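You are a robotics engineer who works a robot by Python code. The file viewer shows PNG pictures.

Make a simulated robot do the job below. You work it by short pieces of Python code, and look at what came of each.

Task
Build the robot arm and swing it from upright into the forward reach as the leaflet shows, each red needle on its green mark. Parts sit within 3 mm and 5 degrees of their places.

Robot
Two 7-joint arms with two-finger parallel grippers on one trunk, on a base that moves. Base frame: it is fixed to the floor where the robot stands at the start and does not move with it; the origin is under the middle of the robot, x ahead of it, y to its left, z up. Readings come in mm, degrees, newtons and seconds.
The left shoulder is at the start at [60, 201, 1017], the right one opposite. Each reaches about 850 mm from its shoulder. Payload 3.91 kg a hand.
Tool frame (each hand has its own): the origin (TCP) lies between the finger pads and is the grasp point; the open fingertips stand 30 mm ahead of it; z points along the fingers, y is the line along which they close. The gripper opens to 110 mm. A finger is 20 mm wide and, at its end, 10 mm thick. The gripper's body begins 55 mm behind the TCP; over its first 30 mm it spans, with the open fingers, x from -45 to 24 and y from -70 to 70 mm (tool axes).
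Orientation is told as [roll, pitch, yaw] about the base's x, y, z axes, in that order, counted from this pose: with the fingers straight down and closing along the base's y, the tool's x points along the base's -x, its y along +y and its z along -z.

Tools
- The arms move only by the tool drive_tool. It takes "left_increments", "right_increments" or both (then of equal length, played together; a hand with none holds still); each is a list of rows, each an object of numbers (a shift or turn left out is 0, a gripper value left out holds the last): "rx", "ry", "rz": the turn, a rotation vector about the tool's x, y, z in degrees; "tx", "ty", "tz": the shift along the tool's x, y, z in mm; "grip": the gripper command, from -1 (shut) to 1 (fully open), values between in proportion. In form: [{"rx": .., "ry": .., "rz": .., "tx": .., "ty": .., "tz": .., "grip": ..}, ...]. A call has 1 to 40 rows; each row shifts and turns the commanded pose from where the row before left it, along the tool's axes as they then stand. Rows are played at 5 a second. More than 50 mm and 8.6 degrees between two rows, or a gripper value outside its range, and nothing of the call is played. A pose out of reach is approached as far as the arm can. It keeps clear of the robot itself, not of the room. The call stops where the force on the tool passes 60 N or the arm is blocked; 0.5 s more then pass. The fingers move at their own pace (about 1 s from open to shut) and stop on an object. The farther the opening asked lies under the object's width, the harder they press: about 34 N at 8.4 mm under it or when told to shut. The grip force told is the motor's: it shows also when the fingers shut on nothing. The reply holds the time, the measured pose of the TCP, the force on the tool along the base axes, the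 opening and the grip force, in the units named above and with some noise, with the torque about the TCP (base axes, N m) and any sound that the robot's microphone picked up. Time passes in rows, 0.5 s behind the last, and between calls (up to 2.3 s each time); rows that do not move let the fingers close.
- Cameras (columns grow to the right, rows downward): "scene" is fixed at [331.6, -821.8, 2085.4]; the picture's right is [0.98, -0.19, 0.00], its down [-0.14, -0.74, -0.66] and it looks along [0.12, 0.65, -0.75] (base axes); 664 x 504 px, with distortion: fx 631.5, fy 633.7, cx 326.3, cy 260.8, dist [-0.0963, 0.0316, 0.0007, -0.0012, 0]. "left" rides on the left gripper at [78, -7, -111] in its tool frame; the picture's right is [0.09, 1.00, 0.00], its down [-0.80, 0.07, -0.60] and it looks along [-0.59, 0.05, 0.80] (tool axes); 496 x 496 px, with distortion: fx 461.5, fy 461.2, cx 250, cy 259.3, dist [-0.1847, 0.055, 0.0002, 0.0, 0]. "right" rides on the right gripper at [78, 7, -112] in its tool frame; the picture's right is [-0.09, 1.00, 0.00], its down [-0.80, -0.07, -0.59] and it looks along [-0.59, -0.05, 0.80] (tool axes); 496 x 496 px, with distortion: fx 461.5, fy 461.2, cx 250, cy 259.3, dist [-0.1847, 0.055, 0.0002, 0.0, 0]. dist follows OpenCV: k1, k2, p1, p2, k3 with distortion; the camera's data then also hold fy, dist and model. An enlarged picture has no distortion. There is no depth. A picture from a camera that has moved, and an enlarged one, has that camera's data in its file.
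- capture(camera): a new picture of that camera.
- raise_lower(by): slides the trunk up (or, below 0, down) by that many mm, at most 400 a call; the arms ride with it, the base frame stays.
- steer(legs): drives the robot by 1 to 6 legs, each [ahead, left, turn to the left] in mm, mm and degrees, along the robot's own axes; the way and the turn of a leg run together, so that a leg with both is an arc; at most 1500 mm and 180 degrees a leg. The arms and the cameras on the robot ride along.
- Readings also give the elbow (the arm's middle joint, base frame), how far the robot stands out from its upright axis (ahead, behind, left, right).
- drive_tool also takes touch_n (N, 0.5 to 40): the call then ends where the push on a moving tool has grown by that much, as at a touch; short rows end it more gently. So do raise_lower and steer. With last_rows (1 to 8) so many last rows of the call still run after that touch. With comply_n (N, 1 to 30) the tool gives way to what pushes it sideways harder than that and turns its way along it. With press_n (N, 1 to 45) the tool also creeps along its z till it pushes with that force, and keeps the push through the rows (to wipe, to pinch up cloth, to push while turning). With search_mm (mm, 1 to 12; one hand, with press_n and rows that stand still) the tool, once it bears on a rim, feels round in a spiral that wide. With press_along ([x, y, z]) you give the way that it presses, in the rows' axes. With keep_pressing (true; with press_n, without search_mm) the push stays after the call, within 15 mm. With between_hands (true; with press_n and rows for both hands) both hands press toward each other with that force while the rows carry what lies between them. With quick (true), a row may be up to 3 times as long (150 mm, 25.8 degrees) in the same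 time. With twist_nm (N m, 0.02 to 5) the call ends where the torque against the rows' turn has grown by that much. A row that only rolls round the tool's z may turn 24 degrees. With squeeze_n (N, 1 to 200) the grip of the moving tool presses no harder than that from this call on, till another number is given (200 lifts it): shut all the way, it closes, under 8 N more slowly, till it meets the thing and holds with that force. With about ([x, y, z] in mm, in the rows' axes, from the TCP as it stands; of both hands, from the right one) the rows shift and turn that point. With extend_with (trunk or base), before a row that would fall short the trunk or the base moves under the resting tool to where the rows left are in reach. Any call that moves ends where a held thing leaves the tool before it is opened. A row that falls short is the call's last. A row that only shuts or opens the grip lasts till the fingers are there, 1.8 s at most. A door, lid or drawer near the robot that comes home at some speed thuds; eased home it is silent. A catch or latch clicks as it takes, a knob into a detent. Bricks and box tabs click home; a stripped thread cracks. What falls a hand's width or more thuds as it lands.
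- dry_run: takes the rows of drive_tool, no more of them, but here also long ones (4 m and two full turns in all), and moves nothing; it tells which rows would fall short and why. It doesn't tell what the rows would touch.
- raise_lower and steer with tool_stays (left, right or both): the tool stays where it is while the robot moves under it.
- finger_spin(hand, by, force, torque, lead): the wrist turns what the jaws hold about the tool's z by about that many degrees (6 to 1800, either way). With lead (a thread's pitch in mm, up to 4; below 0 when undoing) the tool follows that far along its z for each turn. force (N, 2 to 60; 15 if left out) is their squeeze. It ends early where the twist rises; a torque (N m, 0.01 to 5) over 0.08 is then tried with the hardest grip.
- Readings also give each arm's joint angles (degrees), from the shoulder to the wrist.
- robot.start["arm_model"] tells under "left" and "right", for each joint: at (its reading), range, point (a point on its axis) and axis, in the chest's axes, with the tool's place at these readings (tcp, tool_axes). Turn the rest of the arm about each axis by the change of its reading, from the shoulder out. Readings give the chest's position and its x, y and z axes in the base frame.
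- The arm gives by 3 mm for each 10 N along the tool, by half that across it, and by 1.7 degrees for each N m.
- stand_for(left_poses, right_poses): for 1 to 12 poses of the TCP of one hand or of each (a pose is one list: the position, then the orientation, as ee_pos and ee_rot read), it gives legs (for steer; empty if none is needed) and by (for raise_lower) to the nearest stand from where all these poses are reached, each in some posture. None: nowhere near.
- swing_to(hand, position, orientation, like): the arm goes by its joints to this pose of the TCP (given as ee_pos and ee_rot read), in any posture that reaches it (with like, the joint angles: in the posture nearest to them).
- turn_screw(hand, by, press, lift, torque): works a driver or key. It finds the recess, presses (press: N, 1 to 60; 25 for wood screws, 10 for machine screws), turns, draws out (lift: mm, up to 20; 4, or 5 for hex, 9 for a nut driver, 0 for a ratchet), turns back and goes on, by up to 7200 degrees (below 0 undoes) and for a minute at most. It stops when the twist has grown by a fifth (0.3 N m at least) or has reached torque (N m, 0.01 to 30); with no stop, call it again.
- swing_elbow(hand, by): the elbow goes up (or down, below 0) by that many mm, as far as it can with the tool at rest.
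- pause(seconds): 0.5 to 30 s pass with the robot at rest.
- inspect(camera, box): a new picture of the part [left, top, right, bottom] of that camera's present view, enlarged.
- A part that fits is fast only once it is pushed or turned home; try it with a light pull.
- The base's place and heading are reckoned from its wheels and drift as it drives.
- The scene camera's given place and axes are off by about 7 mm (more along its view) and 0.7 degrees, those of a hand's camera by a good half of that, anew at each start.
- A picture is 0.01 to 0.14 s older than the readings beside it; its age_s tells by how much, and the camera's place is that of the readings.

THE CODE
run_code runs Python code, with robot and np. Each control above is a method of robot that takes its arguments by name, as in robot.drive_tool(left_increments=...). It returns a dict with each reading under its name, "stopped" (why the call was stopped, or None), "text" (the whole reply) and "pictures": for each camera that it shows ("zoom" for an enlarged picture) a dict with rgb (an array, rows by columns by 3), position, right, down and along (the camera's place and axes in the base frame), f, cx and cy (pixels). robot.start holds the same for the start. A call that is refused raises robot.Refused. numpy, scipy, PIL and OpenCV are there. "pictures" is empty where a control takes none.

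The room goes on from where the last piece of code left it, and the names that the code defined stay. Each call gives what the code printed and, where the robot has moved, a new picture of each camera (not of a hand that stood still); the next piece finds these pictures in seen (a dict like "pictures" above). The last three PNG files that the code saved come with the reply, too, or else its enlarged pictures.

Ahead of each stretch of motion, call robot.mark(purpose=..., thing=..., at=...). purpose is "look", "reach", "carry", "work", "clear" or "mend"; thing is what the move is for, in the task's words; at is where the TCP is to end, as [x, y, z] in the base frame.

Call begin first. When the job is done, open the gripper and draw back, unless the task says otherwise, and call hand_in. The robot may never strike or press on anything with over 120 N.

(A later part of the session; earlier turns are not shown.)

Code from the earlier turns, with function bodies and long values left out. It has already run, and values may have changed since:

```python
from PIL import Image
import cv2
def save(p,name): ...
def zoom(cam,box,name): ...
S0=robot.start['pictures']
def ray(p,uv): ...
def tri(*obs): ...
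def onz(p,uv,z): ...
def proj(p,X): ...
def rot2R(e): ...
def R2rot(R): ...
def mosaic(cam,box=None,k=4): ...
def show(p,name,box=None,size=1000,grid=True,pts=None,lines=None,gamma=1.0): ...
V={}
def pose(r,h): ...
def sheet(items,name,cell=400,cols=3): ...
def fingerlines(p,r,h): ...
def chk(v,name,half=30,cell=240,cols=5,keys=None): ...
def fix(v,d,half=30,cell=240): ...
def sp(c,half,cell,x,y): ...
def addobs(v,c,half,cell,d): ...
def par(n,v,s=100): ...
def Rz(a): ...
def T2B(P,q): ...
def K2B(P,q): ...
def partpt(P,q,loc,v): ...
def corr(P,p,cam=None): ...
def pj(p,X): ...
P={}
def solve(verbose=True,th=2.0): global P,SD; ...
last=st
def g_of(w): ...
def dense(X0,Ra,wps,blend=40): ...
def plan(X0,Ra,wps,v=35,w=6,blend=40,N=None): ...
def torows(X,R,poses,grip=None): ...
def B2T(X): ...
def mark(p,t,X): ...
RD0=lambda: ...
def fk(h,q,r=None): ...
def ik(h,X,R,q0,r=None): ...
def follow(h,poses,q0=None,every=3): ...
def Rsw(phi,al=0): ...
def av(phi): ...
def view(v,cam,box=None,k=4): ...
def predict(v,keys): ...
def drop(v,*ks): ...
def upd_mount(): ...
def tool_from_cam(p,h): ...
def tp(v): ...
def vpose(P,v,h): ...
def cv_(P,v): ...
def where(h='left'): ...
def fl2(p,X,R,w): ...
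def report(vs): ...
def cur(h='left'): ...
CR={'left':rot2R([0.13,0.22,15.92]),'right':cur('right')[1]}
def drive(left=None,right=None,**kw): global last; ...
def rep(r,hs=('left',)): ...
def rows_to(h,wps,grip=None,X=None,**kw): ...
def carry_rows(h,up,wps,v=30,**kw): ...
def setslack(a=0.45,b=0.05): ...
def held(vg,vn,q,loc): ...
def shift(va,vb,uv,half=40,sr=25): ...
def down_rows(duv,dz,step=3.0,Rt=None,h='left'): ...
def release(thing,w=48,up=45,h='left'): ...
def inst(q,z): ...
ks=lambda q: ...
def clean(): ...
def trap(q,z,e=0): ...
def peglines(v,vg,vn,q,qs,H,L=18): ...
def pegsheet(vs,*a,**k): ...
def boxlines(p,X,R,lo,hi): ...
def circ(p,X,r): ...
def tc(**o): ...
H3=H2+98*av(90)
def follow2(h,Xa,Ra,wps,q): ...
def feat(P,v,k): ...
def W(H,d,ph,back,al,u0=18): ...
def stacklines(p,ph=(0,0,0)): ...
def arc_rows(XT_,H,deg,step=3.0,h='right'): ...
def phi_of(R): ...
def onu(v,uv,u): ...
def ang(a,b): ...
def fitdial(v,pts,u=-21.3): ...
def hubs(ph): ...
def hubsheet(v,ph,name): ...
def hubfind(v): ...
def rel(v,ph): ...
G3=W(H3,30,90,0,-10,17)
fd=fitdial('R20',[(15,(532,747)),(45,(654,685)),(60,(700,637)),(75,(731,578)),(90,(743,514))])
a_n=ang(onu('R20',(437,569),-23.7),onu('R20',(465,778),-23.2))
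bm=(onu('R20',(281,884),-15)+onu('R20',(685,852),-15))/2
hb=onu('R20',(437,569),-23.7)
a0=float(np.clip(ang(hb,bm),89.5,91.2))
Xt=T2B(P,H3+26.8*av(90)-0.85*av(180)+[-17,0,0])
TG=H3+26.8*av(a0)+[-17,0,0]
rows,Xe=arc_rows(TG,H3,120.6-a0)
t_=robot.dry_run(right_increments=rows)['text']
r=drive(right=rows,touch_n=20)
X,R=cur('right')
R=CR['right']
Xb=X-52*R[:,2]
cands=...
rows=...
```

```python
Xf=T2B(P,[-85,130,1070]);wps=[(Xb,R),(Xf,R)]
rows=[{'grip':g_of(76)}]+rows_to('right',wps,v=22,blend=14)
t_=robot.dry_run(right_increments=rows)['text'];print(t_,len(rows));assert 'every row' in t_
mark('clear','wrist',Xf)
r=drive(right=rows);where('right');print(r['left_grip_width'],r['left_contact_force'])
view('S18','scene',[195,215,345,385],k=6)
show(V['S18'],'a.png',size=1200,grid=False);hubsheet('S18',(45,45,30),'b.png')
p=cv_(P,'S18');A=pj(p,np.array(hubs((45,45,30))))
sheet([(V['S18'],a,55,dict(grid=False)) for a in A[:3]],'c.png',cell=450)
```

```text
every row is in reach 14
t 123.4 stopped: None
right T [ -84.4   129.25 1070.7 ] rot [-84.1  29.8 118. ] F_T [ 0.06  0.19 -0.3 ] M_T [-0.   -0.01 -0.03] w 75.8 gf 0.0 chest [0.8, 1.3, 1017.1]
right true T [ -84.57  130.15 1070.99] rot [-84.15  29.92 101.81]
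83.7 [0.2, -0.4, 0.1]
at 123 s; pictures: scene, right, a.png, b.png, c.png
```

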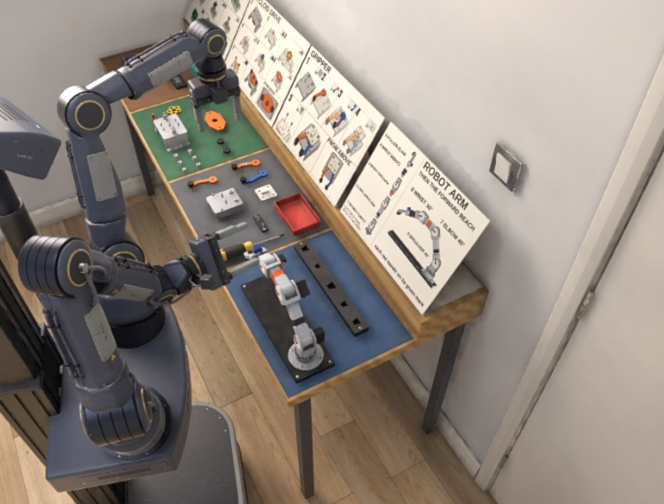

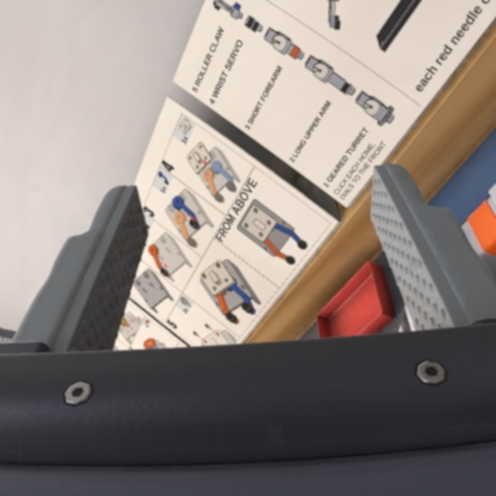

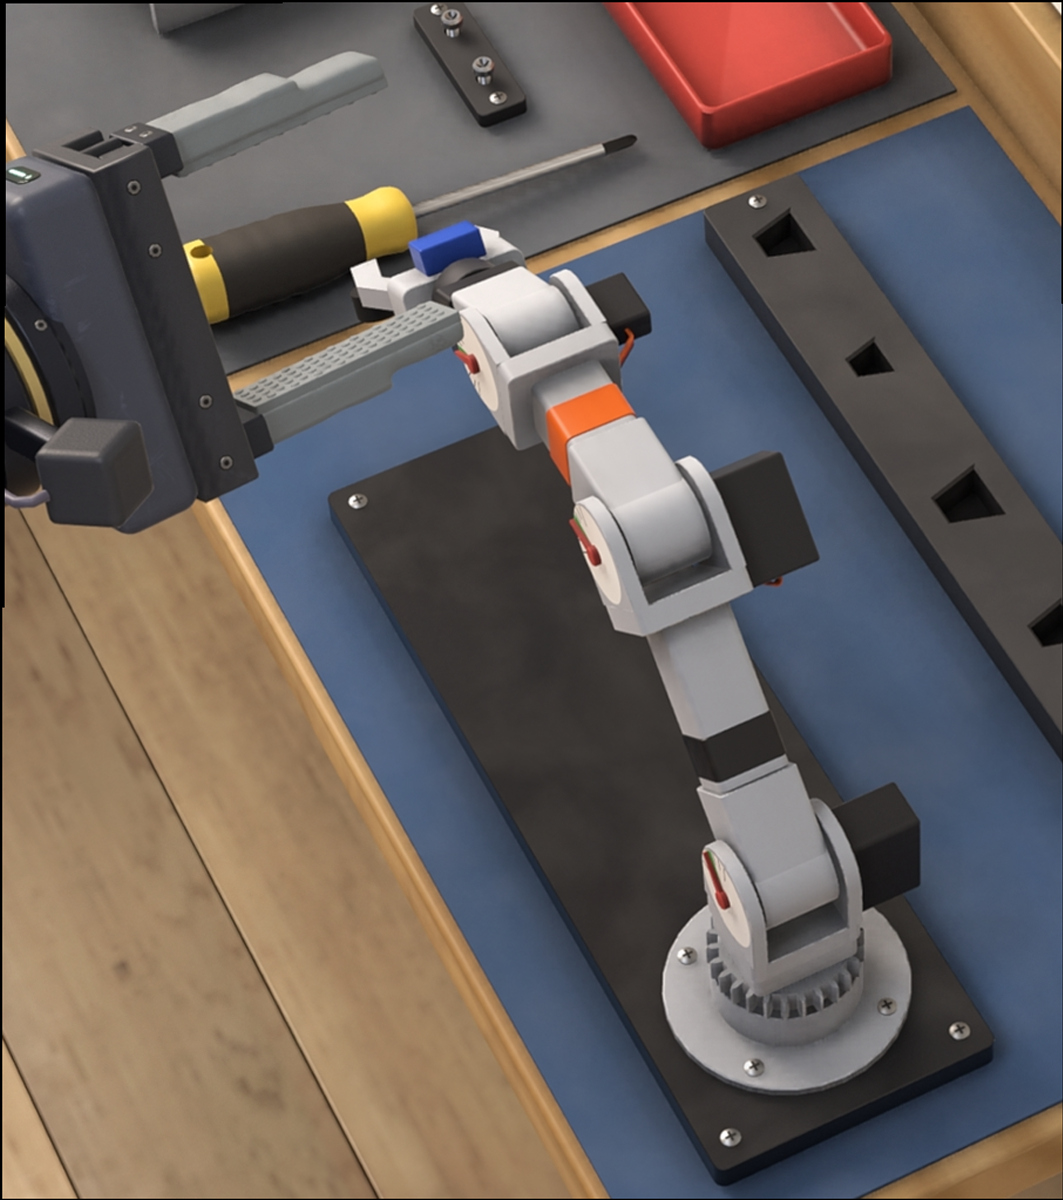

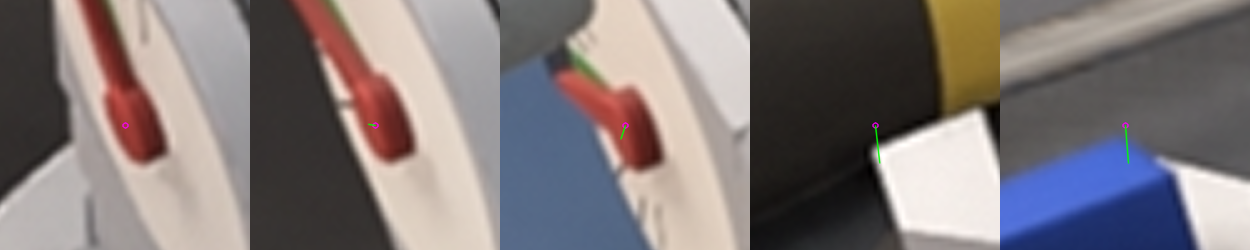

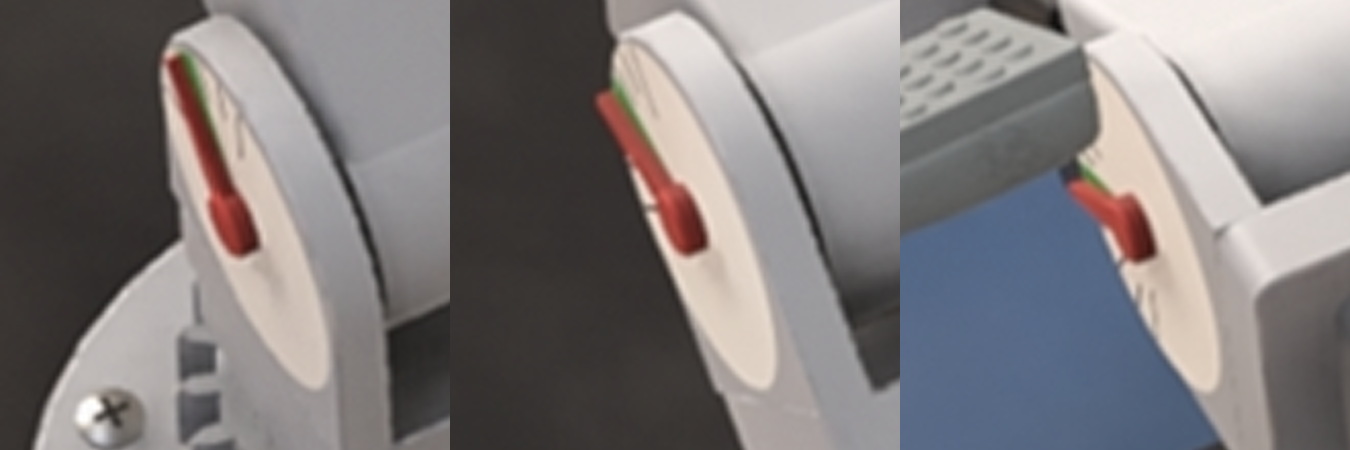

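```python
last=robot.pause(seconds=3)
view('S19','scene',[195,215,345,385],k=6);hubsheet('S19',(45,45,30),'a.png')
for a in A[:4]: print(shift('S18','S19',a,20,10))
for ph in [(45,45.8,30),(45,46,30),(45,45.8,30.5)]: print(ph,(pj(p,np.array(hubs(ph)))-A)[2:4].round(1).tolist())
now=robot.capture(camera='scene')['pictures']['scene']
Image.fromarray(np.hstack([cv2.resize(np.asarray(q['rgb'],'uint8')[30:300,90:340],None,fx=2.5,fy=2.5) for q in(S0['scene'],now)])).save('b.png')
```

```text
(array([0. , 0.2]), 0.99)
(array([-0.2, -0.4]), 0.99)
(array([-0.2, -0.4]), 0.99)
(array([ 0. , -0.2]), 0.99)
(45, 45.8, 30) [[0.3, 2.2], [1.5, 6.0]]
(45, 46, 30) [[0.3, 2.7], [1.9, 7.5]]
(45, 45.8, 30.5) [[0.3, 2.2], [2.3, 8.4]]
at 126 s; pictures: scene, a.png, b.png
```

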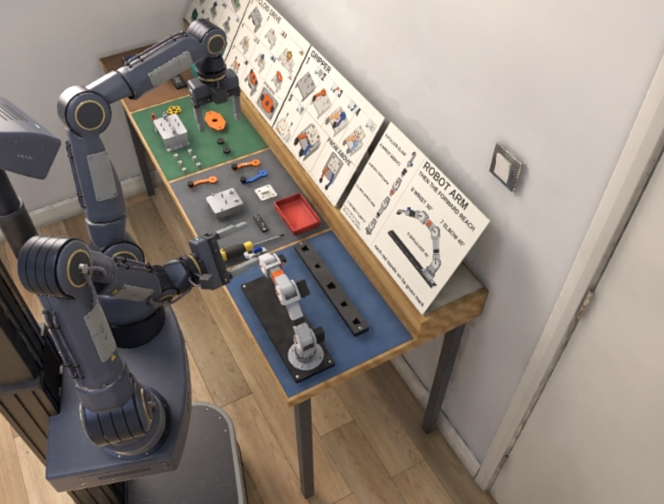

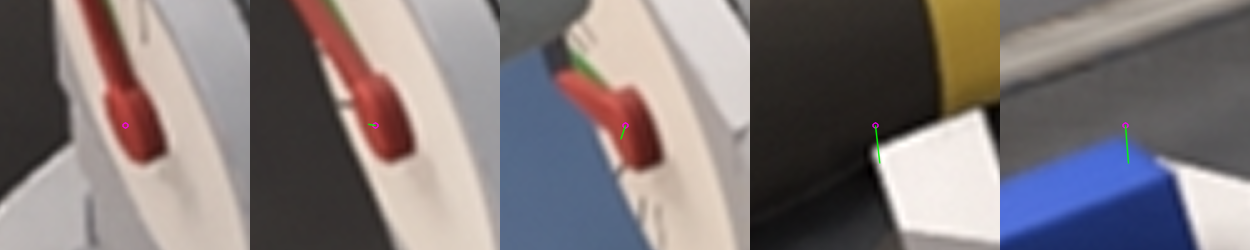

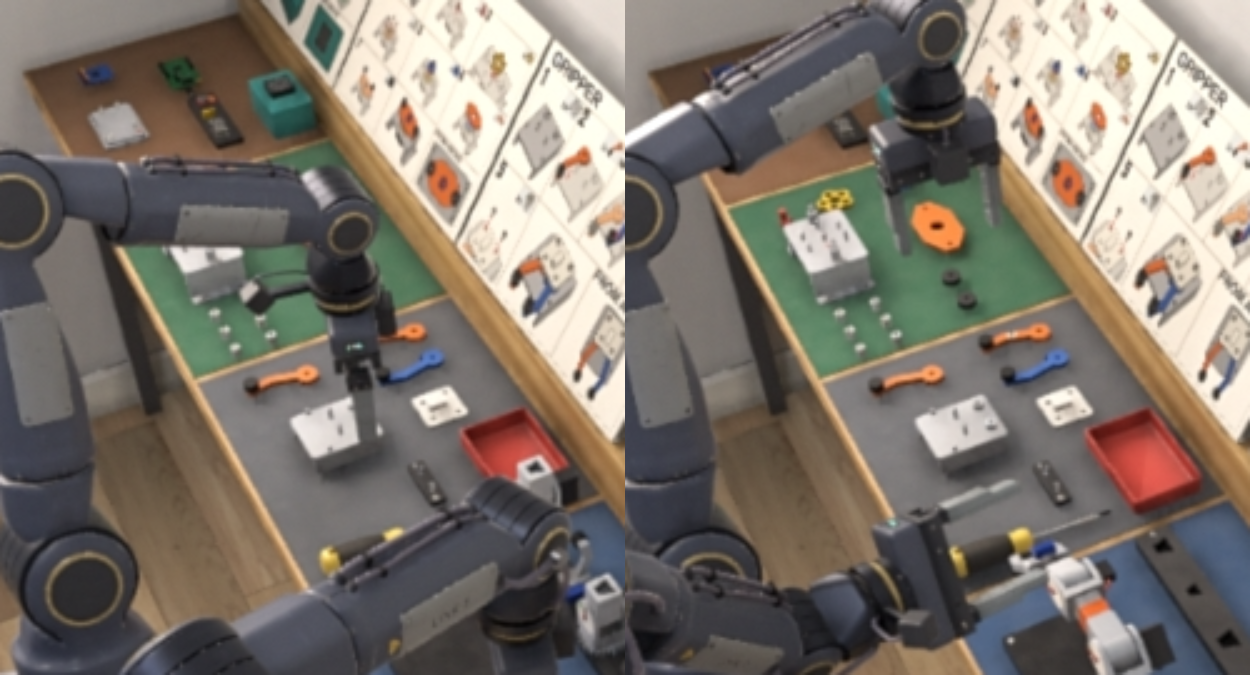

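Request:
hand_in()

```text
Handed in.
```

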